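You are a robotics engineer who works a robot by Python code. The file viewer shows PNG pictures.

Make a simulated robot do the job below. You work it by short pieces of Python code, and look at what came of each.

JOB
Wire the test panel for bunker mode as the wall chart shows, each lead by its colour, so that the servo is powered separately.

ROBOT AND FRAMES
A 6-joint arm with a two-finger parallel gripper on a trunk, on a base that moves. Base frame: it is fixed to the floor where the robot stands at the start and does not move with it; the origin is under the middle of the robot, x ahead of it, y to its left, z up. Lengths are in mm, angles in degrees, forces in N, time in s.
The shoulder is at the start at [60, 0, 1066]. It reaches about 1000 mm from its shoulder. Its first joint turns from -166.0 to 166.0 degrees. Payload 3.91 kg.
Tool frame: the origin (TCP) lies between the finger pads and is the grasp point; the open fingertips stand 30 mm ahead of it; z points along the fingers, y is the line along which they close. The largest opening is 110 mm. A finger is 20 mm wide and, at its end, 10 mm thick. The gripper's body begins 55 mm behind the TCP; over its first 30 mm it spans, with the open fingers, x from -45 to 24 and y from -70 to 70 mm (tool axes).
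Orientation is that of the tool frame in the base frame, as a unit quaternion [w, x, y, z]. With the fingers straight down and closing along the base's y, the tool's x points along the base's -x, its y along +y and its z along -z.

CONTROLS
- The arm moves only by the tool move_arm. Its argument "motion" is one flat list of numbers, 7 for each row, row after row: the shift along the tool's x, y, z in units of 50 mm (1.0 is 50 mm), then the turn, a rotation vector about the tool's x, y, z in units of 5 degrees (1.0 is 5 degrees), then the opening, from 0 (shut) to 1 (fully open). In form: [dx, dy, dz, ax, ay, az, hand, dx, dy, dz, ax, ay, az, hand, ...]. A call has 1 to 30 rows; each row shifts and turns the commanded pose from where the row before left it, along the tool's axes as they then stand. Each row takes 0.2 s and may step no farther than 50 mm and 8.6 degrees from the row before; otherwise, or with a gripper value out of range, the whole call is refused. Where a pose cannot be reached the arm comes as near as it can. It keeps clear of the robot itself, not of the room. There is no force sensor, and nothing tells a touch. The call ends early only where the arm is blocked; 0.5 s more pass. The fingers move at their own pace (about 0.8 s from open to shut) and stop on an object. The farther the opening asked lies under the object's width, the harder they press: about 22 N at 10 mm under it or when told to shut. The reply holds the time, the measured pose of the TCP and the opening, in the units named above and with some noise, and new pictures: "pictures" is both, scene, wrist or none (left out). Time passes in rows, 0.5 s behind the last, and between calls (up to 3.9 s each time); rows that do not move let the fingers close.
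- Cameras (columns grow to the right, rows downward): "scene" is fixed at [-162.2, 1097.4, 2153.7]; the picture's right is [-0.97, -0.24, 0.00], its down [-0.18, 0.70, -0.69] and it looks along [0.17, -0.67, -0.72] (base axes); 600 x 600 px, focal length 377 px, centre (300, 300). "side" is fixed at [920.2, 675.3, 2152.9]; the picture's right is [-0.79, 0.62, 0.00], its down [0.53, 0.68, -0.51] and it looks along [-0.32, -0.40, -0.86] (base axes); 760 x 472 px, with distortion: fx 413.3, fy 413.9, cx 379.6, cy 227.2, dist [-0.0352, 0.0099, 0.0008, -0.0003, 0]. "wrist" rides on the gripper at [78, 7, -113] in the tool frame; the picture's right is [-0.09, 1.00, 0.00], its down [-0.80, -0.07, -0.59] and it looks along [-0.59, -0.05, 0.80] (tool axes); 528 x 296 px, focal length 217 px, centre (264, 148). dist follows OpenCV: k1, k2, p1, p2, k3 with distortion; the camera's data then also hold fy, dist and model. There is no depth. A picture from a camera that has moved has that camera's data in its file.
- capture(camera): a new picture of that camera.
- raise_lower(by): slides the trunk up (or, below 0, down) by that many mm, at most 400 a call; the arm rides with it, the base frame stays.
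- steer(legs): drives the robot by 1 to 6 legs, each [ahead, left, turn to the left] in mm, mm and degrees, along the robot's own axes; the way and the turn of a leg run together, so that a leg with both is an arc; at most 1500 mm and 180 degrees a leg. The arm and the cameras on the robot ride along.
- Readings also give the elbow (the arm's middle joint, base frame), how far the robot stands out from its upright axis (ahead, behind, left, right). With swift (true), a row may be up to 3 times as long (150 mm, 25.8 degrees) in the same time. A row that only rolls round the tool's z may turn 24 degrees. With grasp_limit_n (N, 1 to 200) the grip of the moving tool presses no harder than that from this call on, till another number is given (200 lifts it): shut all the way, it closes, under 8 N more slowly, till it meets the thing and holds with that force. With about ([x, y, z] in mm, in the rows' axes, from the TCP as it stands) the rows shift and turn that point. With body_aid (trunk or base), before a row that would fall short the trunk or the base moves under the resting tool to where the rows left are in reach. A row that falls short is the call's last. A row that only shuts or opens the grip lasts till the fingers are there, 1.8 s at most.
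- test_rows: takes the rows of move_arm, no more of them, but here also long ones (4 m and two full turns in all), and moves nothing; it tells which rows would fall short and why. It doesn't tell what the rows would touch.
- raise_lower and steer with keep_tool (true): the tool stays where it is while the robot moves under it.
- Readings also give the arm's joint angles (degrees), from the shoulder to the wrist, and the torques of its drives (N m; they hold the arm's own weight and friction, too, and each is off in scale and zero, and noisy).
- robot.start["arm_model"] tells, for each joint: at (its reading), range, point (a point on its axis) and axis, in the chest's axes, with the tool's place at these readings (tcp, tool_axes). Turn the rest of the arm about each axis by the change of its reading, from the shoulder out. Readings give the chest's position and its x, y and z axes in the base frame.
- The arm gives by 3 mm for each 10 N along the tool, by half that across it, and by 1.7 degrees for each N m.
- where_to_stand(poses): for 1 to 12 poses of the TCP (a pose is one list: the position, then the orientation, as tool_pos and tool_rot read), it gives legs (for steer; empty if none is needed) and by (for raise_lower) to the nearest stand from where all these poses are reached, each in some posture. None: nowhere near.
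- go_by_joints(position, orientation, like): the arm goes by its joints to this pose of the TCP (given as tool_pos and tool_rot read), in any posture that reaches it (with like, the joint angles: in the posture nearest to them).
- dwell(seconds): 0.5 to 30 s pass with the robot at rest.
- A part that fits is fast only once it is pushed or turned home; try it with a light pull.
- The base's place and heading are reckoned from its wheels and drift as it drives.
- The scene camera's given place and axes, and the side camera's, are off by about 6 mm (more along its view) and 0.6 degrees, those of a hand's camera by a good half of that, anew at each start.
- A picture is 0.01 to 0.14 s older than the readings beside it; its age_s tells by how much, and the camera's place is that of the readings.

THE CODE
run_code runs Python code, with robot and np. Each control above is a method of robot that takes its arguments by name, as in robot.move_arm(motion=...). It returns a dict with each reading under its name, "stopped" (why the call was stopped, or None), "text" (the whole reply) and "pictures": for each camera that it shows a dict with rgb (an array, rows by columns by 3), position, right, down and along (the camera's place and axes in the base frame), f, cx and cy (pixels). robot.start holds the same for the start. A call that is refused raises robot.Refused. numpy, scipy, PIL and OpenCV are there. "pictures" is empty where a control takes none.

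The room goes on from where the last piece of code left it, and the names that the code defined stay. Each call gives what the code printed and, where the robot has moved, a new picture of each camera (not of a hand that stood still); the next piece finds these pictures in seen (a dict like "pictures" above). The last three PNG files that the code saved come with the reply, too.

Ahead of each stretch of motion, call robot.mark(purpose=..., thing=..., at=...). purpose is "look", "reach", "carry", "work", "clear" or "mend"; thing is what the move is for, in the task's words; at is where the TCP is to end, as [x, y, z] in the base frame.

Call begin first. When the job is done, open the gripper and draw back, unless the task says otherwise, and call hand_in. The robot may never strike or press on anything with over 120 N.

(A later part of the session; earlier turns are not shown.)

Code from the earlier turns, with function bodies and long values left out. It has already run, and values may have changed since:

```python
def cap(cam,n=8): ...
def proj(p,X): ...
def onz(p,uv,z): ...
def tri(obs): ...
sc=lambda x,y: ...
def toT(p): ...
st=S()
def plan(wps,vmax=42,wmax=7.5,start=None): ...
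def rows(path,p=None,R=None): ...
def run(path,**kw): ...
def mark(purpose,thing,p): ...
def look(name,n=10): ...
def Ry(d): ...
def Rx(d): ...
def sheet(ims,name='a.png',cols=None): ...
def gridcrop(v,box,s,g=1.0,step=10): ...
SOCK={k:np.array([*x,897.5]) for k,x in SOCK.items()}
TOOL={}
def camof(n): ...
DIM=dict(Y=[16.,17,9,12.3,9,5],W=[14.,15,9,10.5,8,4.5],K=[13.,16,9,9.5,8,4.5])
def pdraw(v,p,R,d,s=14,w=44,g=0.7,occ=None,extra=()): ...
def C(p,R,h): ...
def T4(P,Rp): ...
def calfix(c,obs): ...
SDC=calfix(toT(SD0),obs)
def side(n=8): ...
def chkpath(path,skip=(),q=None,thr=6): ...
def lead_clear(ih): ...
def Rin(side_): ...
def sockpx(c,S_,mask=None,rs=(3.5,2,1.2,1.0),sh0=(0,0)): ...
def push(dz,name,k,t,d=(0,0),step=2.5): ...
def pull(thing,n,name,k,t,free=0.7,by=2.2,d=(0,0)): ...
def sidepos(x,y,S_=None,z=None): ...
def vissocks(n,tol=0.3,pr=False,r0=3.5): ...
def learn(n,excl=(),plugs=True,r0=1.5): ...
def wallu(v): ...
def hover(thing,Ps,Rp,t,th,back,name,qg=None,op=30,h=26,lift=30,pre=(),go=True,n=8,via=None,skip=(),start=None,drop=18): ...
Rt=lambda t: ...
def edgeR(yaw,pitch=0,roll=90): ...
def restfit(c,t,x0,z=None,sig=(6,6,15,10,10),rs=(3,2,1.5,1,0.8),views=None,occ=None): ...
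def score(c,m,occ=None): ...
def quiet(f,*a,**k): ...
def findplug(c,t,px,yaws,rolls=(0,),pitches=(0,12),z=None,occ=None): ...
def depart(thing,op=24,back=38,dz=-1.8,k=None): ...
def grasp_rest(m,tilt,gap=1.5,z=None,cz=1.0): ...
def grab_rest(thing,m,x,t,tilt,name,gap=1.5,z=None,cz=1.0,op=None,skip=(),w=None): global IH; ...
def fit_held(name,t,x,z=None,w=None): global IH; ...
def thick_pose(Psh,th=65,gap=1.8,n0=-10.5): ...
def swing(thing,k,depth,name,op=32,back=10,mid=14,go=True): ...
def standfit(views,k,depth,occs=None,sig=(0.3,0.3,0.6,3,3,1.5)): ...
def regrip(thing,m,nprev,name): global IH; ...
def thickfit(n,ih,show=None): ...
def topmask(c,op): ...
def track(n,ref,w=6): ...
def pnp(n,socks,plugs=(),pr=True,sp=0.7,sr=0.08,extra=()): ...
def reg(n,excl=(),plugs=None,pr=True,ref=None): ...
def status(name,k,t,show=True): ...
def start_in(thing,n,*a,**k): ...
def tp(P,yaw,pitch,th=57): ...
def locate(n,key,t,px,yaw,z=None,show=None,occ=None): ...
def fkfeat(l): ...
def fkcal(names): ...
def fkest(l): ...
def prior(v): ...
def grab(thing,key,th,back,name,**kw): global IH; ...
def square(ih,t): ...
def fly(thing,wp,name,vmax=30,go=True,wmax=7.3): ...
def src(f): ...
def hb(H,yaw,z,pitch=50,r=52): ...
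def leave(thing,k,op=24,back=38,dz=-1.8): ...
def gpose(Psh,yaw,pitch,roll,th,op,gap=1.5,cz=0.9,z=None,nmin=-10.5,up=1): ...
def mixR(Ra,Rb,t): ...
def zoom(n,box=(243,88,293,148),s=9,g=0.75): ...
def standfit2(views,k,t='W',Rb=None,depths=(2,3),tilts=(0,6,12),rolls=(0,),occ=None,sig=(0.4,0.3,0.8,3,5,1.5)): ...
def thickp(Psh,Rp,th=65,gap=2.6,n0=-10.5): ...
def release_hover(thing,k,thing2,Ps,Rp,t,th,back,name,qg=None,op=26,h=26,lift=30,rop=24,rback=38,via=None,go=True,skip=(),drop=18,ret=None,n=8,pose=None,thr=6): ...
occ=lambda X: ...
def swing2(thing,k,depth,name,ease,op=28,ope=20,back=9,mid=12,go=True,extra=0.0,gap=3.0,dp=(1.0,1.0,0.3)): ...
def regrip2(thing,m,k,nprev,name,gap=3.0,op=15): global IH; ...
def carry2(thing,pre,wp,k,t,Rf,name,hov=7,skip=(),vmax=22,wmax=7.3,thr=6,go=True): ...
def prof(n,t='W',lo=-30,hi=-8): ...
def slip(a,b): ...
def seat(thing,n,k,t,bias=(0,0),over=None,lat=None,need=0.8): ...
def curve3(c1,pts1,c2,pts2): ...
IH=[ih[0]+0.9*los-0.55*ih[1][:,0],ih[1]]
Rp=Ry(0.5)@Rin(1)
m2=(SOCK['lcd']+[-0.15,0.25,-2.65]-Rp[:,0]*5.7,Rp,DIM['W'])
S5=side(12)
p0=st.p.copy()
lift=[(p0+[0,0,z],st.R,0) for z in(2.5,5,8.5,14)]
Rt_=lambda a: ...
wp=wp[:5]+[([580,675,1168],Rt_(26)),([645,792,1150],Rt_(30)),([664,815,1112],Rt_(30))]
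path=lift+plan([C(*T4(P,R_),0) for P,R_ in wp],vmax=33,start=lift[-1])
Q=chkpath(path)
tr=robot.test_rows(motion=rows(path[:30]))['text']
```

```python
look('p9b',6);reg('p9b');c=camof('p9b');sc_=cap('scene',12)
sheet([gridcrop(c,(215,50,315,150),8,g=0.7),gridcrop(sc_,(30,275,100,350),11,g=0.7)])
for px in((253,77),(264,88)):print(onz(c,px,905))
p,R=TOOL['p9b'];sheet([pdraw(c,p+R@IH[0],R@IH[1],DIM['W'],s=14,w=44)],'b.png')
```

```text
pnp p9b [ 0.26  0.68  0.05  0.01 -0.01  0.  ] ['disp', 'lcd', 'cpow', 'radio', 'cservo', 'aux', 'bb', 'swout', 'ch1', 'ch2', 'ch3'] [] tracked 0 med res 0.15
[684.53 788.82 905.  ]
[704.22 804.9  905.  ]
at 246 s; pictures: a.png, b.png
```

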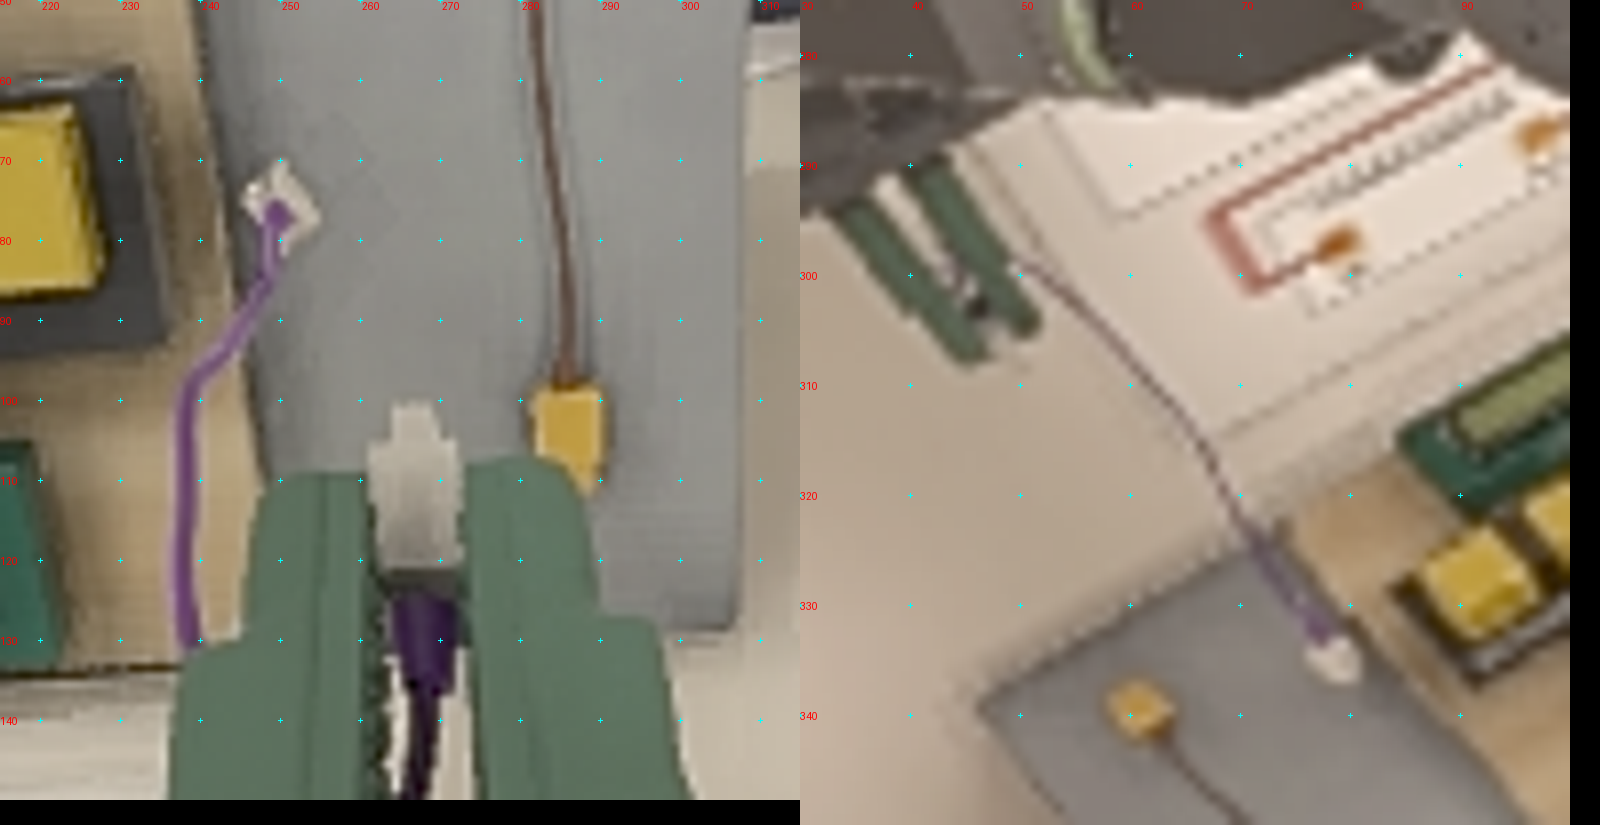

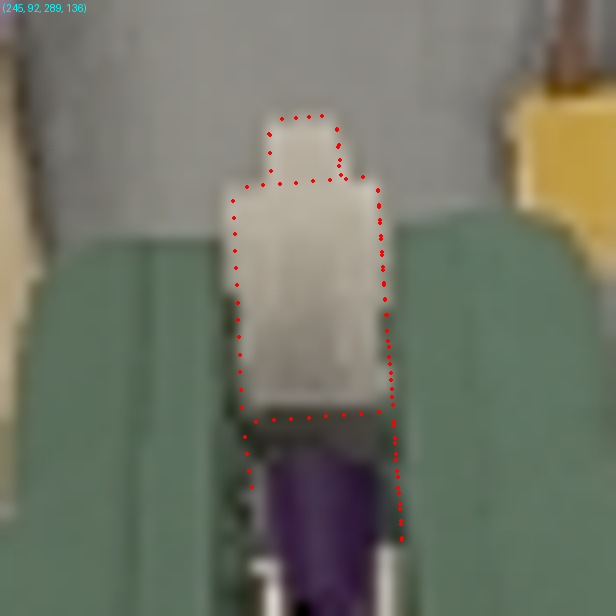

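```python
Rl_=Rx(-32)@Ry(18)@Rin(1)
path=fly('purple lead',[([686,795,1108],Rl_)],'p10',vmax=12,wmax=6);reg('p10');c=camof('p10');sc_=cap('scene',12);S4=side(8)
print(proj(c,np.array([[712,815,895.],[712,840,895.],[712,790,895]])))
sheet([gridcrop(c,(215,40,345,170),6,g=0.7),gridcrop(sc_,(30,275,100,350),11,g=0.7)])
```

```text
rows 7 qmin [-48.  51.  29. -28.  99.  41.] qmax [-41.  60.  35.  -0. 108.  41.] end [-48.  60.  29. -28. 108.  41.] maxstep 5.0 OK
every row is in reach
t 248.4 p [ 683.09  813.61 1138.8 ] err [-1.86  0.7   0.57] rot err [-0.36 -0.6   0.29] op 7.1 q [-48.1  59.2  30.5 -28.8 107.7  40.9] tq [  1.1  -30.68  -9.33  -1.46   0.21   0.26] chest [  74.63  448.67 1066.7 ]  
pnp p10 [ 0.56  0.32  0.    0.01 -0.03  0.02] ['disp', 'lcd', 'bb'] [] tracked 0 med res 0.34
[[361.66  49.25]
 [381.36  51.28]
 [343.36  47.36]]
at 249 s; pictures: scene, wrist, side, a.png
```

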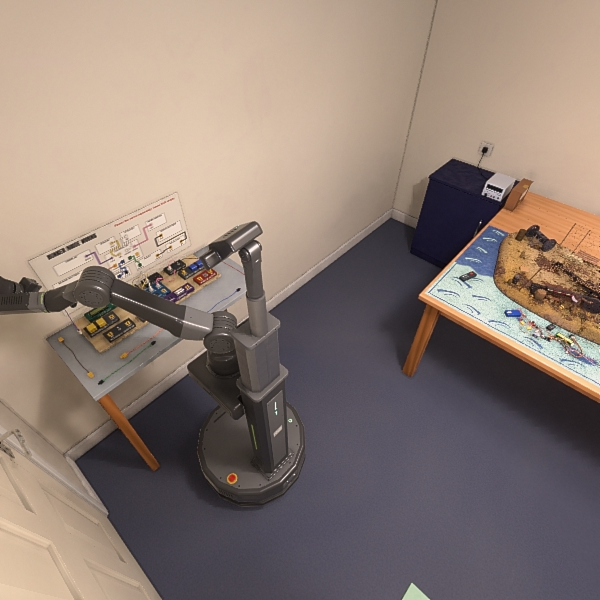

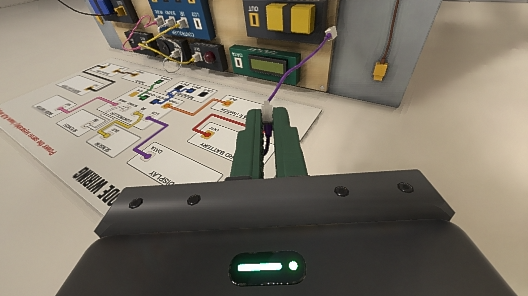

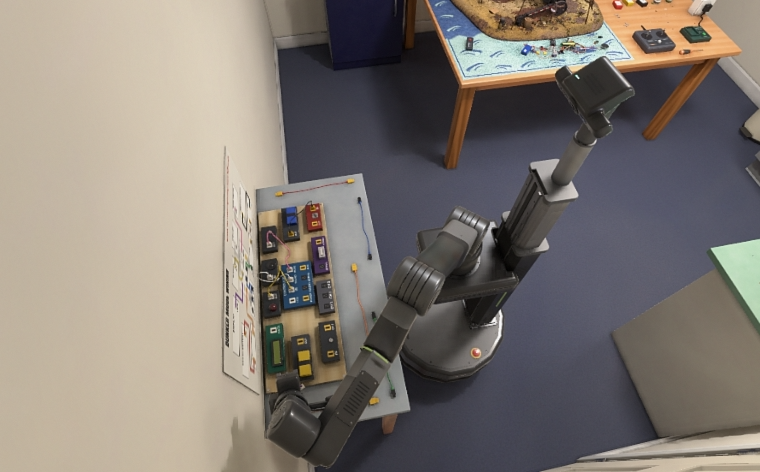

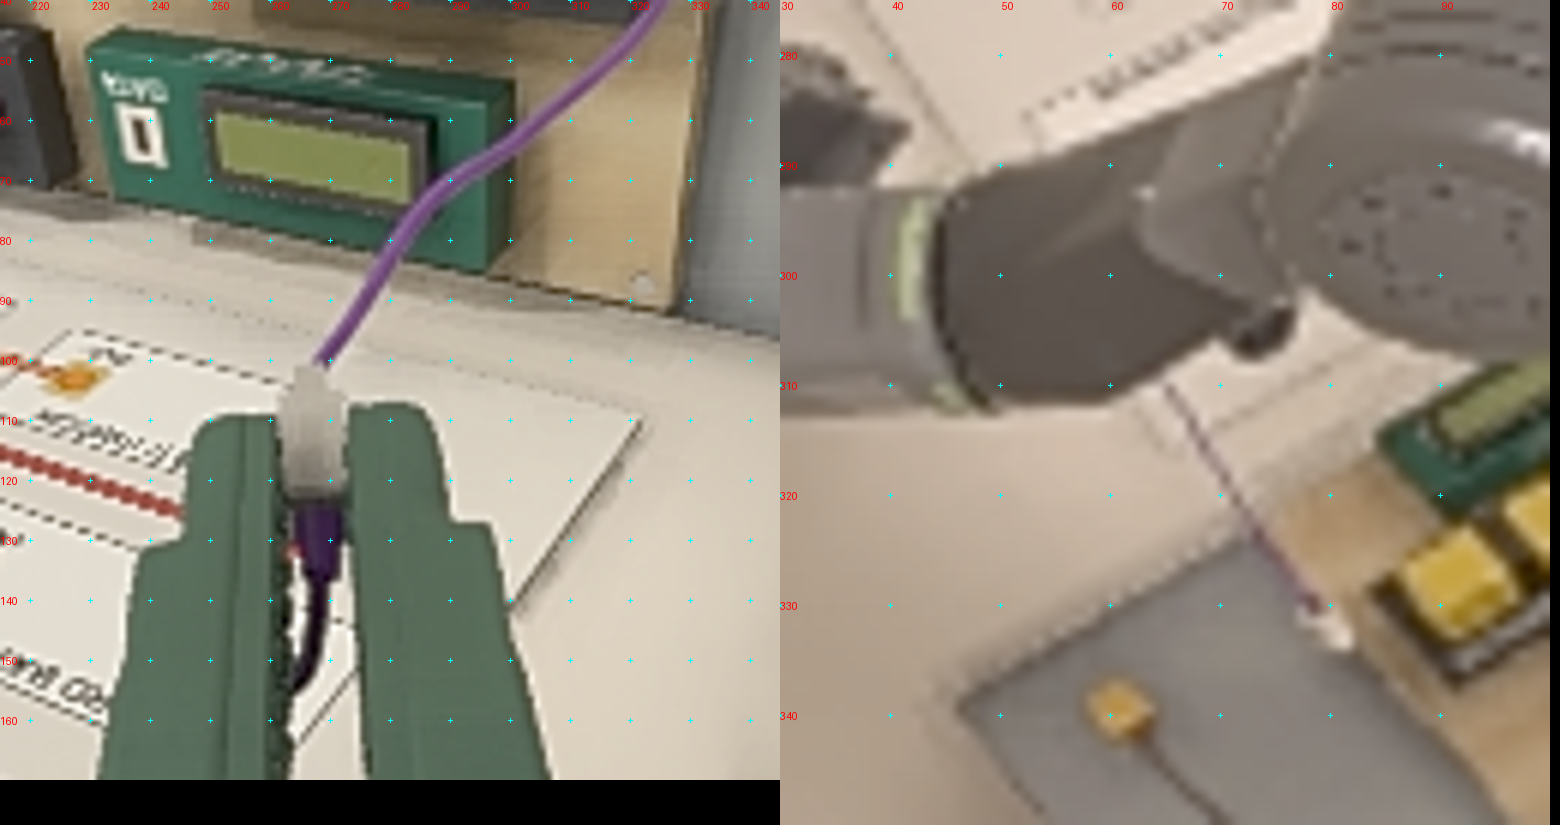

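```python
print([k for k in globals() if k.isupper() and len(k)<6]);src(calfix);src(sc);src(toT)
look('p10b',8);reg('p10b');c=camof('p10b');sc_=cap('scene',12)
sheet([gridcrop(c,(240,0,400,170),5,g=0.7),gridcrop(sc_,(30,295,110,355),12,g=0.7)])
```

```text
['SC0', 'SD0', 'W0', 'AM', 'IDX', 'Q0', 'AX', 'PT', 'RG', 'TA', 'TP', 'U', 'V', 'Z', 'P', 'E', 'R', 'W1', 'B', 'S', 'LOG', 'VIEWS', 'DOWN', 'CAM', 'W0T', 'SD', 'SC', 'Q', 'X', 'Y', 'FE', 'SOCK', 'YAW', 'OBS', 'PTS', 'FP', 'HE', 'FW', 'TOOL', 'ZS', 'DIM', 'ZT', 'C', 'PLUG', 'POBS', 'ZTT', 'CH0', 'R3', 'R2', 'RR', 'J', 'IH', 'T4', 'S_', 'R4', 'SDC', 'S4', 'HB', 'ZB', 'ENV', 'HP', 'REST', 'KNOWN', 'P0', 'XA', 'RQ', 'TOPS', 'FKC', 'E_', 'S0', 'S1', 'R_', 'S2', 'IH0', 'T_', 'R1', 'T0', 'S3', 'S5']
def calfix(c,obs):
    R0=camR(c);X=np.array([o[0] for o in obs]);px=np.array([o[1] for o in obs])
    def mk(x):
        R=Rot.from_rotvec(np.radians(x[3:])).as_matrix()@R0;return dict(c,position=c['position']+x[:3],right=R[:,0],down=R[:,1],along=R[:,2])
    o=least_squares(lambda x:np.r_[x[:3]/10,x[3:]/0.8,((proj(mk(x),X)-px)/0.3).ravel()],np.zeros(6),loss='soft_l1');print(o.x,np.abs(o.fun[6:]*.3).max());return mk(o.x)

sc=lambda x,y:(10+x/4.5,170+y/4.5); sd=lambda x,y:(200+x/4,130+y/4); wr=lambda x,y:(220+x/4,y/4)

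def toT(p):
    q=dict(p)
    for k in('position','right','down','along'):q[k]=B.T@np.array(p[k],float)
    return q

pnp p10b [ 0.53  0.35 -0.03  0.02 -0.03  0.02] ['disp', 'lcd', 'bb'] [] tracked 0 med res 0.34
at 249 s; pictures: a.png
```

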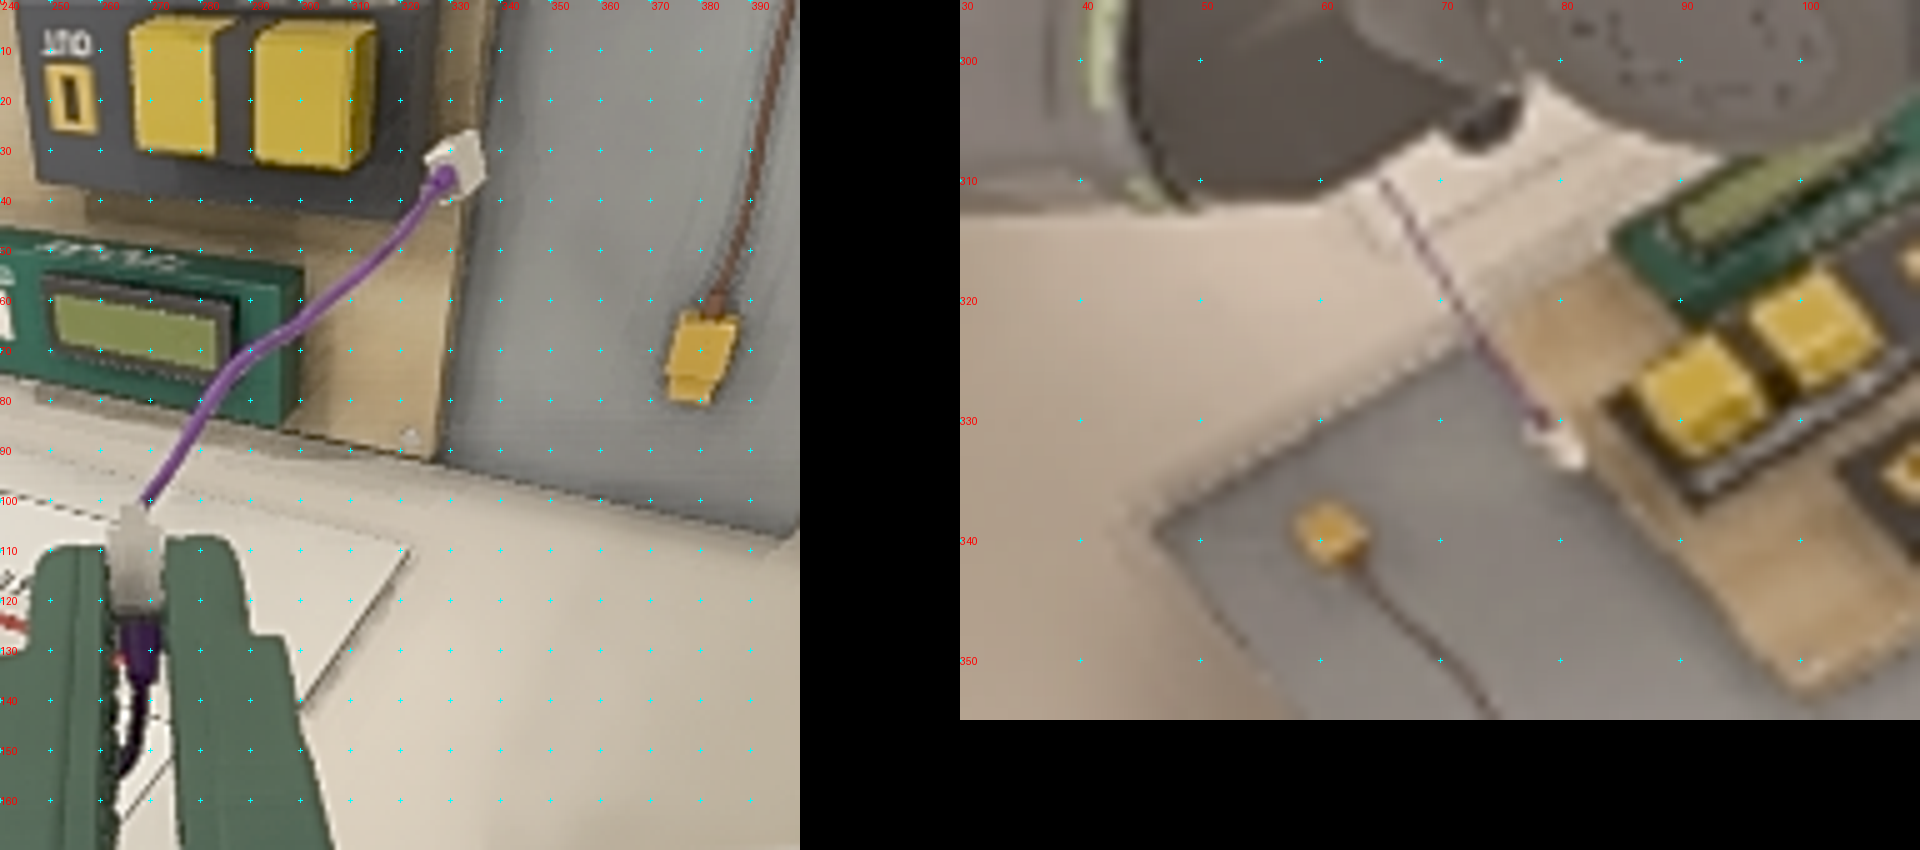

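```python
ims=[];locate('p10b','brn_f','Y',(380.5,71),0,show=ims);Xb=onz(c,(380.5,71),866);print(Xb)
SCC=calfix(toT(sc_),[((481.8,410.7,865),(183.5,315)),((418.9,136.5,865),(238.5,289.5)),((422,381.8,865),(197,317.8)),(SOCK['lcd'],(137.5,298.5)),(SOCK['cpow'],(142.8,303)),(SOCK['aux'],(163.5,290.5)),(SOCK['spow'],(187.5,286.8)),(Xb,(60.8,339.7))])
print(tri([(c,(331,33)),(SCC,(79.8,332.3))]))
for o in curve3(c,[(320,47),(305,60),(290,69),(280,82),(270,99)],SCC,np.array([(78.5,330),(73,323),(69,317),(65,310),(60,303),(55,298)])):print(o)
p,R=TOOL['p10b'];print(p+R@IH[0],p+R@(IH[0]-23*IH[1][:,0]))
```

```text
brn_f 0.77 [758.01 842.46   0.94]
[751.36 843.24 866.  ]
[ 5.27  0.74 -6.23  0.22  0.44 -0.1 ] 0.2145070154412565
(array([691.78, 773.22, 902.16]), [0.8723889503321358, 0.8723889503320206])
(array([694., 775., 949.]), 0.2)
(array([692., 775., 995.]), 0.1)
(array([ 688.,  774., 1030.]), 0.0)
(array([ 693.,  773., 1049.]), 0.1)
(array([ 701.,  773., 1069.]), 0.3)
[ 683.91  794.52 1107.57] [ 690.89  806.2  1126.12]
at 249 s; pictures: none, as the robot has not moved
```

```python
wp=[([688,822,1104],Rx(-14)@Ry(22)@Rin(1)),([690,842,1090],Rt_(24)),([691,838,1070],Rt_(24)),([692,790,1054],Rt_(22)),([704,730,1022],Rt_(17))]
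path=fly('purple lead',wp,'p11',vmax=18,wmax=6);reg('p11');c=camof('p11');sc_=cap('scene',12);S4=side(8)
sheet([gridcrop(c,(230,0,430,190),4,g=0.7),gridcrop(sc_,(40,280,120,355),10,g=0.7)])
```

```text
rows 15 qmin [-47.  46.  28. -25.  68.  36.] qmax [-35.  59.  60.  -1. 107.  42.] end [-35.  46.  60.  -5.  68.  36.] maxstep 5.0 OK
every row is in reach
t 252.4 p [ 700.79  729.52 1057.8 ] err [-1.52  0.85 -0.02] rot err [-0.43 -0.13  0.4 ] op 7.1 q [-35.2  45.4  60.6  -5.5  67.7  36.4] tq [  1.27 -25.96  -8.59  -1.04  -0.04   0.22] chest [  74.73  448.05 1066.7 ]  
pnp p11 [ 0.6   0.69  0.3   0.01 -0.03 -0.01] ['disp', 'lcd', 'cpow', 'radio', 'bb'] [] tracked 0 med res 0.3
at 252 s; pictures: scene, wrist, side, a.png
```

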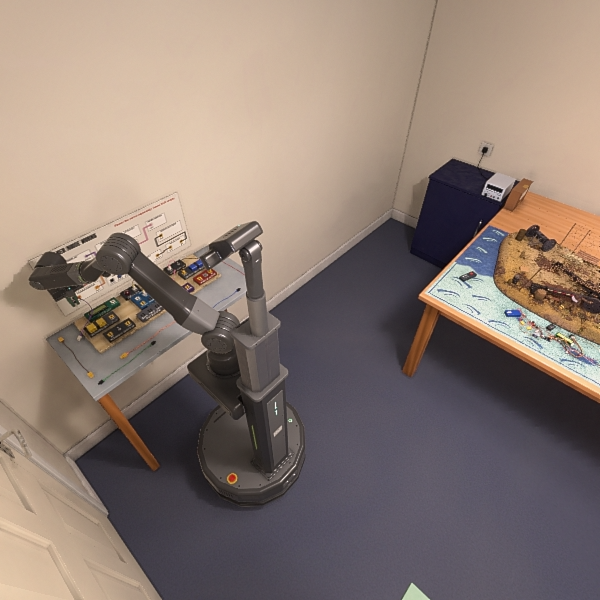

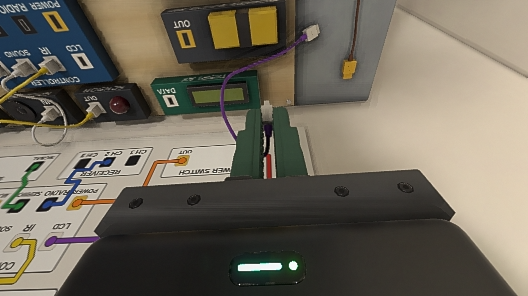

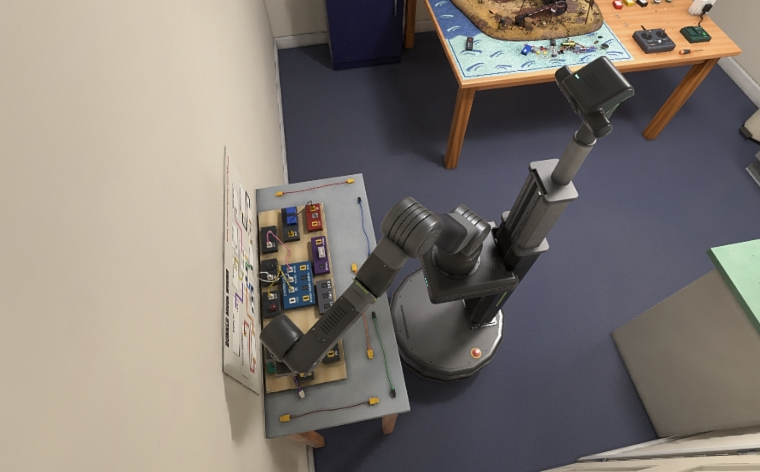

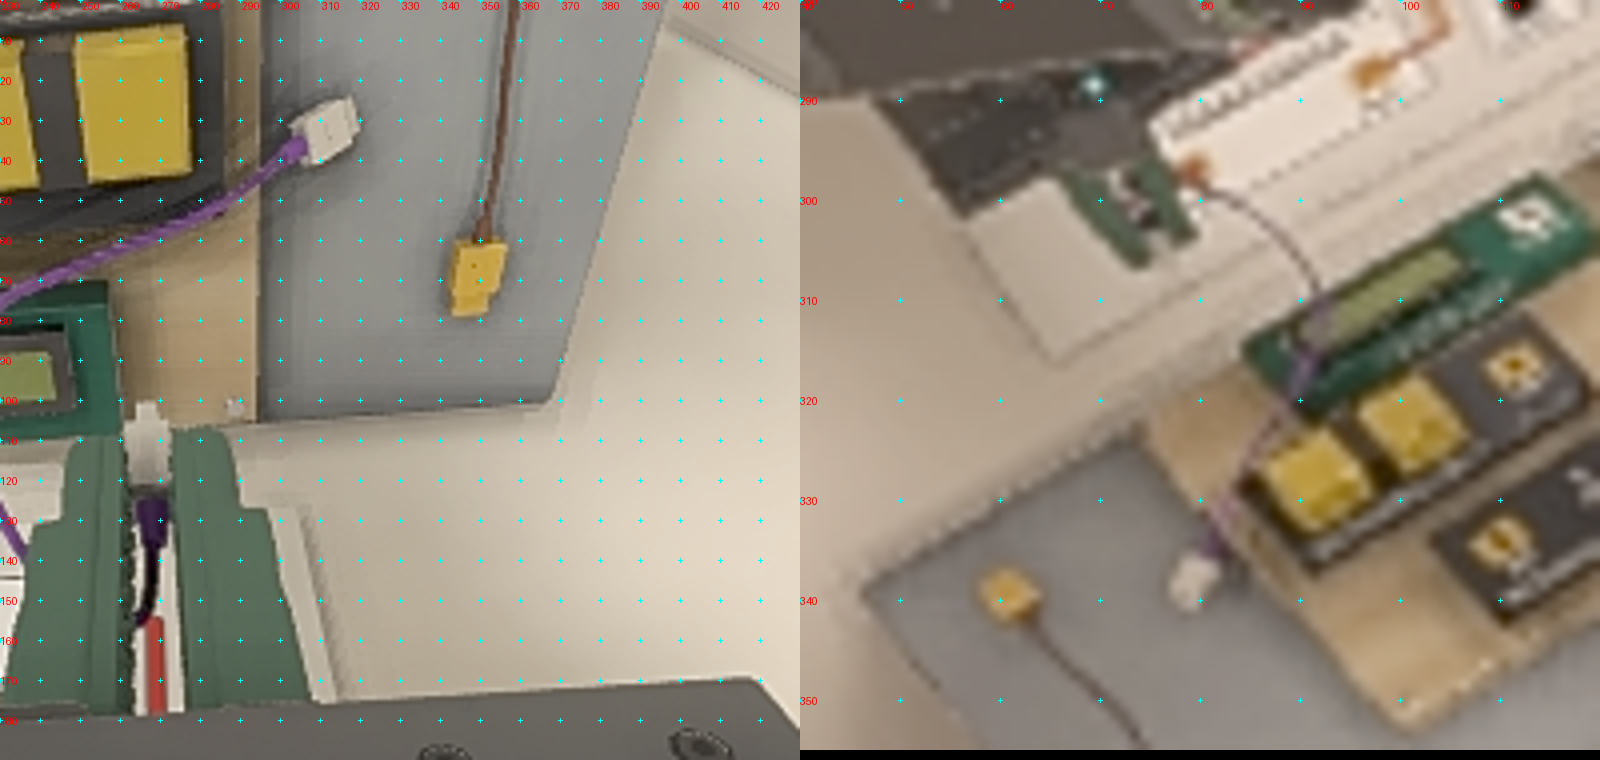

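```python
wp=[([690,785,1072],Rt_(18)),([680,812,1122],Rt_(18)),([660,775,1166],Rt_(16)),([608,630,1172],Rt_(13)),([566,512,1158],Rt_(10)),([560,497,1138],Rt_(10))]
path=plan([C(*T4(P,R_),0) for P,R_ in wp],vmax=26);Q=chkpath(path);tr=robot.test_rows(motion=rows(path[:30]))['text'];print(tr,len(path))
if tr.startswith('every'):
    mark('mend','purple lead',path[-1][0]);run(path);look('p12',6);reg('p12');c=camof('p12');S4=side(6);sc_=cap('scene',8)
    X=np.array([575,468,930.]);a_=proj(c,X)[0];b_=proj(SDC,X)[0];s_=proj(SCC,X)[0];print(a_,b_,s_)
    sheet([gridcrop(c,(180,10,300,130),6,g=0.7),gridcrop(S4,(int(b_[0])-30,int(b_[1])-30,int(b_[0])+30,int(b_[1])+30),10,g=0.7),gridcrop(sc_,(int(s_[0])-25,int(s_[1])-35,int(s_[0])+25,int(s_[1])+25),12,g=0.7)])
```

```text
rows 21 qmin [-42.  10.  44.  -7.  62.  21.] qmax [-19.  46.  94.  -5.  86.  42.] end [-19.  10.  94.  -5.  62.  21.] maxstep 4.0 OK
every row is in reach 21
t 257.6 p [ 552.53  498.14 1172.9 ] err [-1.38  2.48 -0.47] rot err [ 0.07 -0.23  0.52] op 7.1 q [-19.3   9.9  93.7  -5.4  62.1  20.7] tq [  0.83 -11.82  -9.32  -1.05  -0.27   0.11] chest [  72.46  447.41 1065.9 ]  
pnp p12 [-0.5  -0.09 -0.39 -0.    0.04  0.03] ['disp', 'lcd', 'cpow', 'aux', 'bb', 'swout', 'ch1', 'ch2', 'ch3', 'sig', 'spow', 'rout'] [] tracked 0 med res 0.26
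[242.58  22.88] [327.31 279.34] [156.75 301.71]
at 259 s; pictures: scene, wrist, side
```

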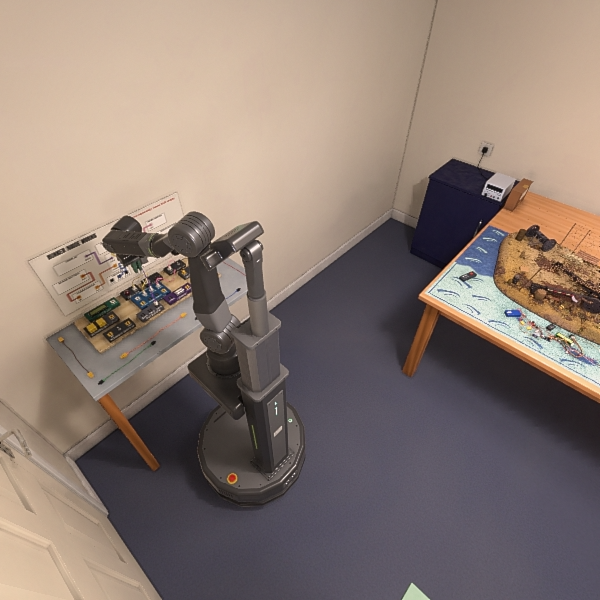

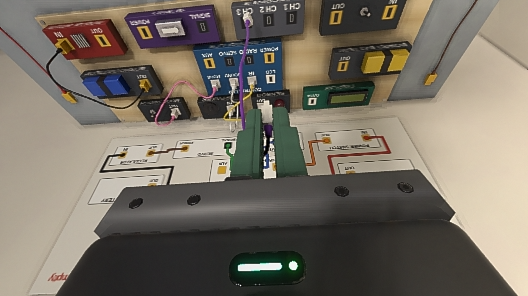

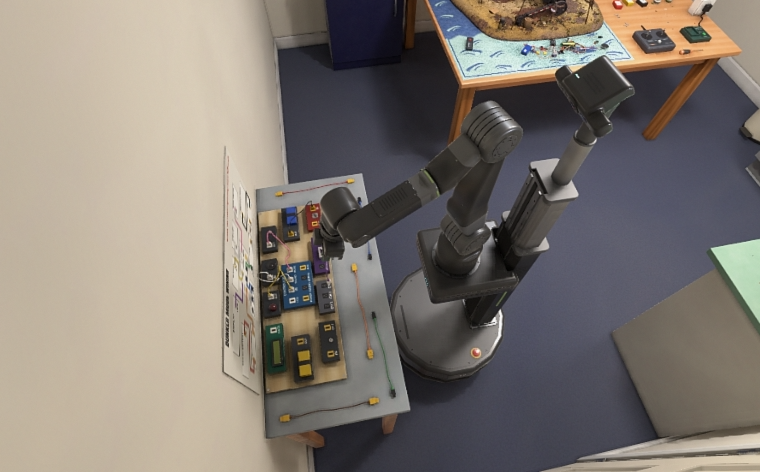

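```python
look('p12b',6);reg('p12b');c=camof('p12b');S4=side(6);sc_=cap('scene',8)
sheet([gridcrop(c,(210,0,290,80),7,g=0.7),gridcrop(S4,(300,250,360,310),9,g=0.7),gridcrop(sc_,(130,270,180,325),10,g=0.7)],'b.png')
```

```text
pnp p12b [-0.52 -0.11 -0.27 -0.01  0.04  0.01] ['disp', 'lcd', 'cpow', 'aux', 'bb', 'swout', 'ch1', 'ch2', 'sig', 'spow', 'rout'] [] tracked 0 med res 0.28
at 259 s; pictures: b.png
```

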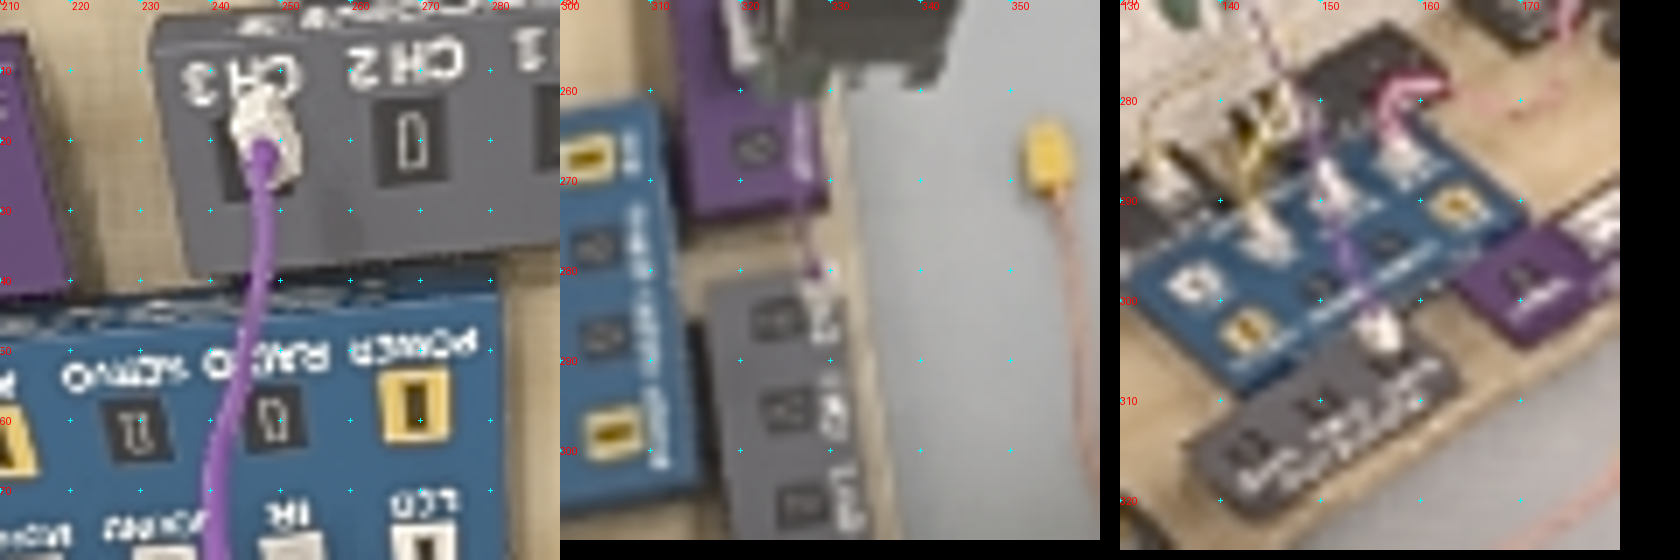

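```python
X,e=tri([(c,(247.7,19.5)),(SDC,(328.7,282)),(SCC,(155.7,303))]);print(X,e)
p,R=TOOL['p12b'];B0=p+R@IH[0];print(B0);Bl=B0+np.r_[np.array([581,464])-X[:2],890.5-(X[2]-11)];print(Bl)
st.dp=np.array([0.3,1.8,0.6]);st.dr=np.radians([-0.15,-0.25,0.2])
wp=[(Bl+[0,0,3],Rt_(10)),(Bl+[14,9,-11],Rt_(10)),([632,530,1078],Rt_(8)),([695,562,1022],Rt_(4)),([745,585,962],Rt_(1))]
path=carry2('purple lead',[],wp,'disp','W',Rin(1),'p13',vmax=22)
S4=side(12);sc_=cap('scene',12);sheet([gridcrop(S4,(270,255,350,335),9,g=0.7),gridcrop(sc_,(110,275,180,335),12,g=0.7)],'b.png')
```

```text
[571.96 476.1  929.01] [0.47588582029736687, 1.3121756825284683, 1.0042559515716523]
[ 558.43  497.71 1137.11]
[ 567.47  485.61 1109.6 ]
rows 18 qmin [-23.  11.  82. -21.  26.  19.] qmax [-17.  50.  96.  -5.  60.  39.] end [-22.  50.  82. -21.  26.  39.] maxstep 3.0 OK
every row is in reach
t 263.7 p [751.74 587.78 938.3 ] err [1.08 1.61 0.57] rot err [-0.28 -0.57  0.14] op 7.1 q [-22.6  49.3  82.6 -22.2  26.   40.6] tq [  0.95 -25.07  -6.68  -0.89  -0.37   0.2 ] chest [  73.54  447.3  1065.6 ]  
pnp p13 [-0.31  0.1   0.03  0.01 -0.   -0.01] ['disp', 'lcd'] [] tracked 0 med res 0.26
tip [-0.45  0.17  7.04]
p13 cam [ 1.63  1.02  0.74  0.07 -0.   -0.03] read [ 1.4  -0.44 -0.02 -0.05 -0.07  0.07] 
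    fk [ 0.32 -0.15  2.12 -0.02 -0.08  0.04] cmd [ 0.32 -2.05 -0.59  0.23  0.5  -0.08]
at 267 s; pictures: scene, wrist, side, a.png, b.png
```

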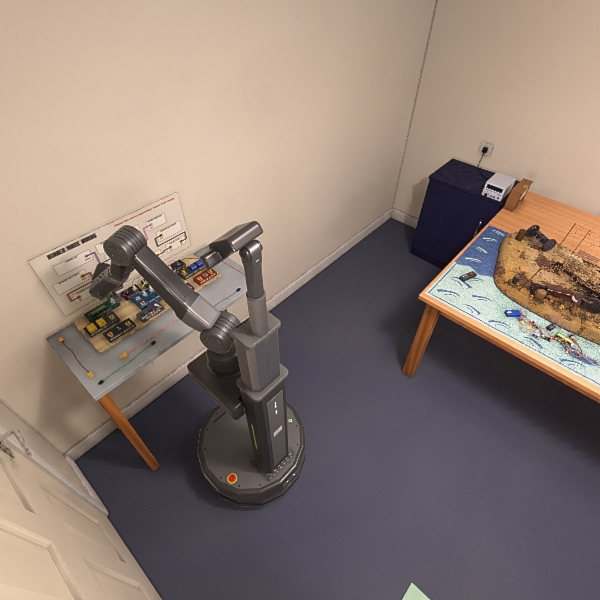

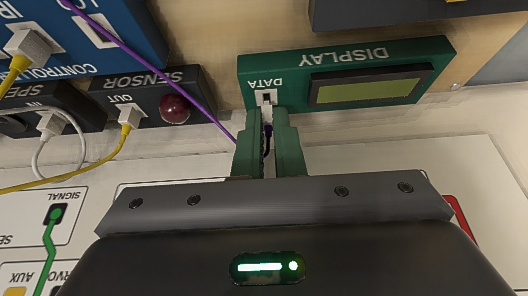

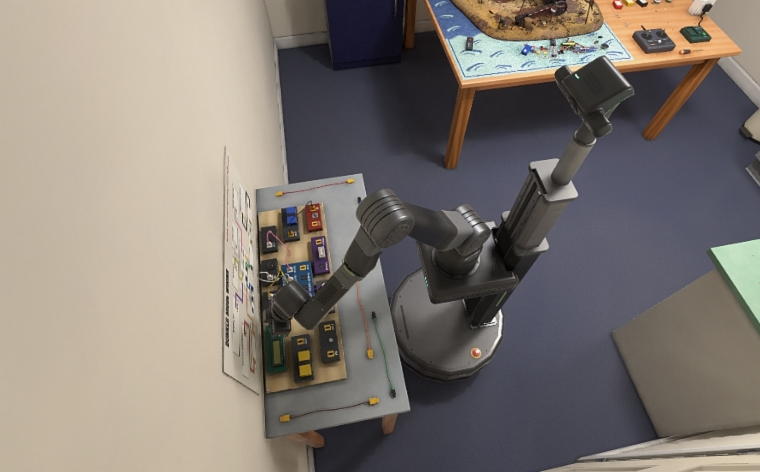

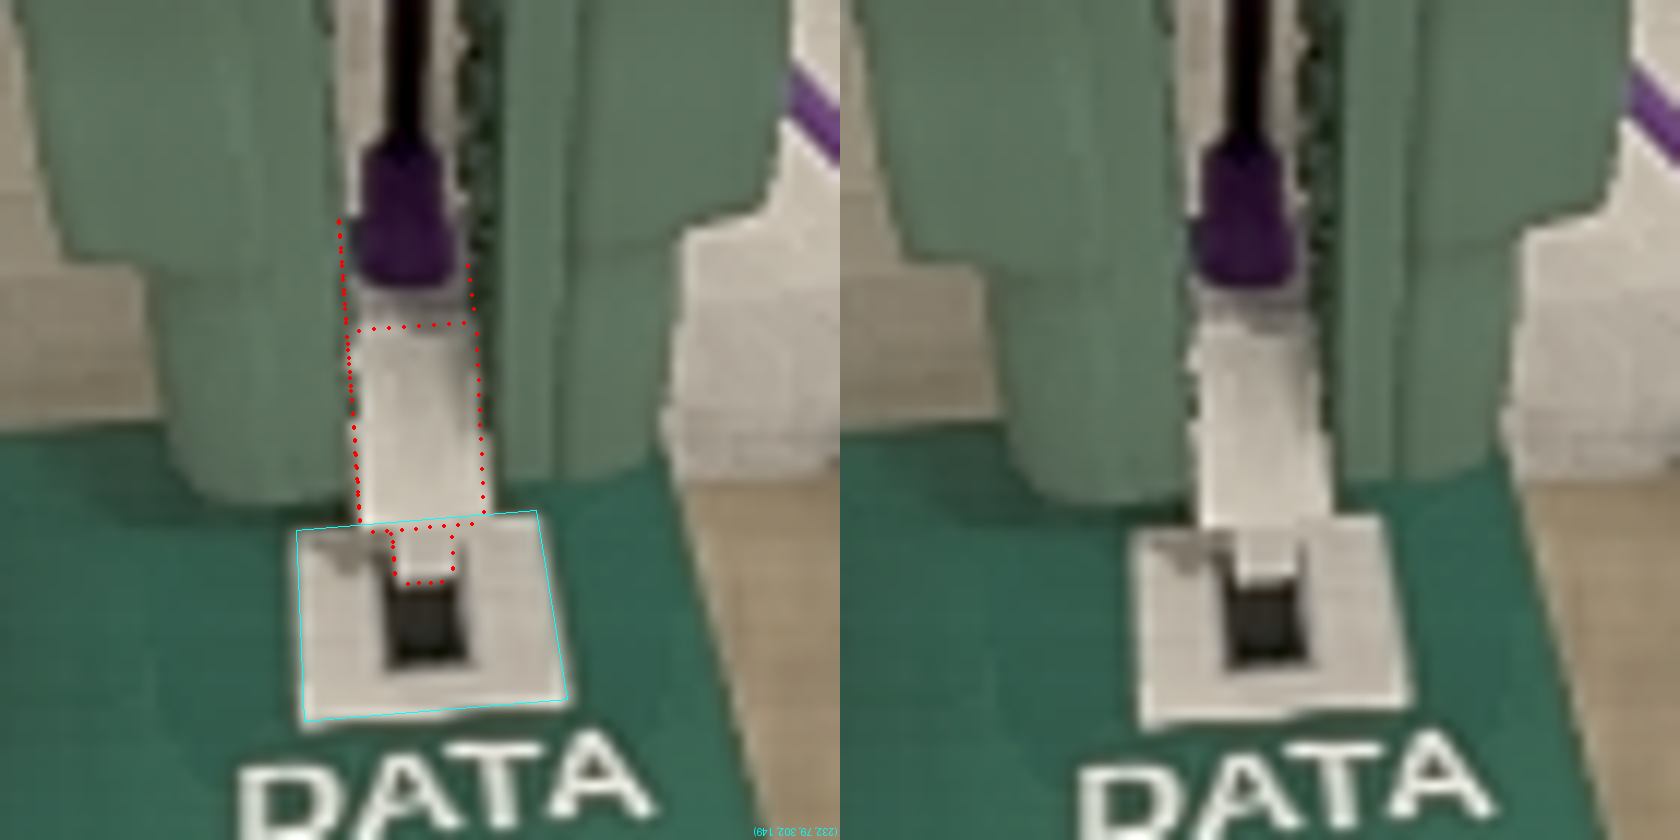

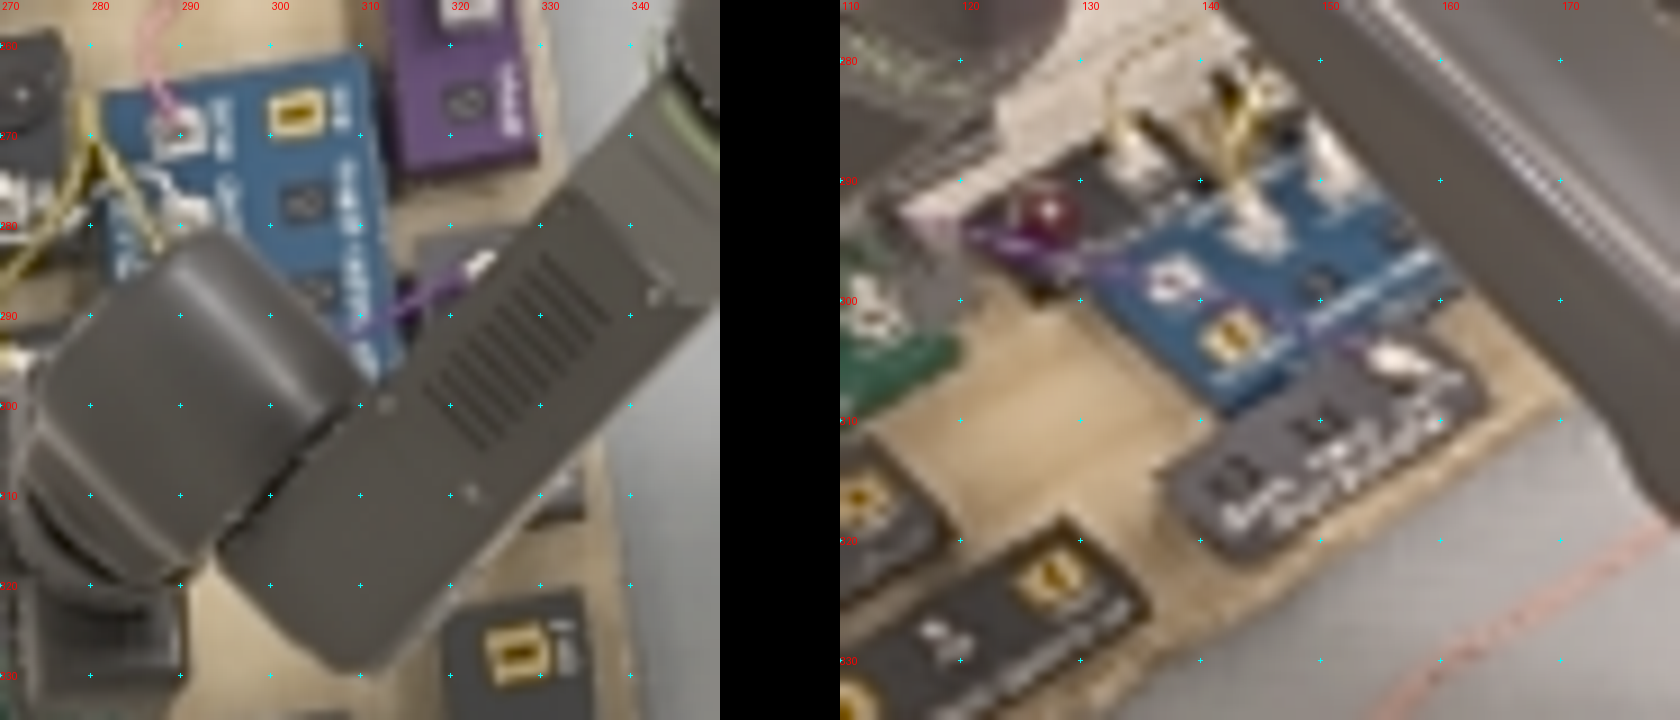

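```python
seat('purple lead','p13','disp','W')
S4=side(12);sc_=cap('scene',12);sheet([gridcrop(S4,(295,265,345,315),14,g=0.7),gridcrop(sc_,(130,285,175,325),17,g=0.7)],'b.png')
```

```text
t 268.5 p [750.59 588.87 930.3 ] err [-0.51  2.87  3.4 ] rot err [-0.12 -0.55 -0.08] op 7.1 q [-22.5  50.2  82.9 -23.2  24.7  41.7] tq [  1.09 -21.76  -5.6   -0.63  -0.06   0.23] chest [  73.01  447.25 1065.7 ]  
pnp p13a [-0.22  0.17  0.39 -0.03 -0.01 -0.05] [] [] tracked 15 med res 0.52
tip [-0.16  0.31 -1.26] lag [-0.56  2.33  3.1 ]
plug in hand (-0.1, np.float64(0.95), np.float64(0.95))
t 271.4 p [750.84 589.68 926.1 ] err [-0.77  3.69  7.13] rot err [-0.12 -0.78  0.15] op 7.1 q [-22.5  50.7  83.  -24.   24.   42.4] tq [  1.64 -18.02  -3.67  -0.25   0.11   0.24] chest [  73.69  446.59 1067.  ]  
pnp p13b [-1.04 -0.06 -0.13 -0.01 -0.01  0.01] [] [] tracked 10 med res 0.35
tip [-0.1   0.3  -5.63] lag [-1.14  2.29  6.62]
plug in hand (0.0, np.float64(0.97), np.float64(0.97))
t 272.8 p [751.24 589.78 926.4 ] err [ 0.14  3.78 -0.6 ] rot err [-0.23 -0.21  0.04] op 7.1 q [-22.5  50.5  82.7 -22.8  24.9  41.4] tq [  1.26 -29.34  -8.72  -1.27  -0.63   0.24] chest [  75.02  447.07 1065.2 ]  
pnp p13c [-0.19  0.06  0.26 -0.02 -0.    0.04] [] [] tracked 12 med res 0.49
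tip [-0.27  0.45 -4.88] lag [-0.41  2.48 -0.54]
panel (array([-0.12, -0.75]), 0.99) plug (array([0., 0.]), 0.98)
LOOSE?
at 273 s; pictures: scene, wrist, side, a.png, b.png
```

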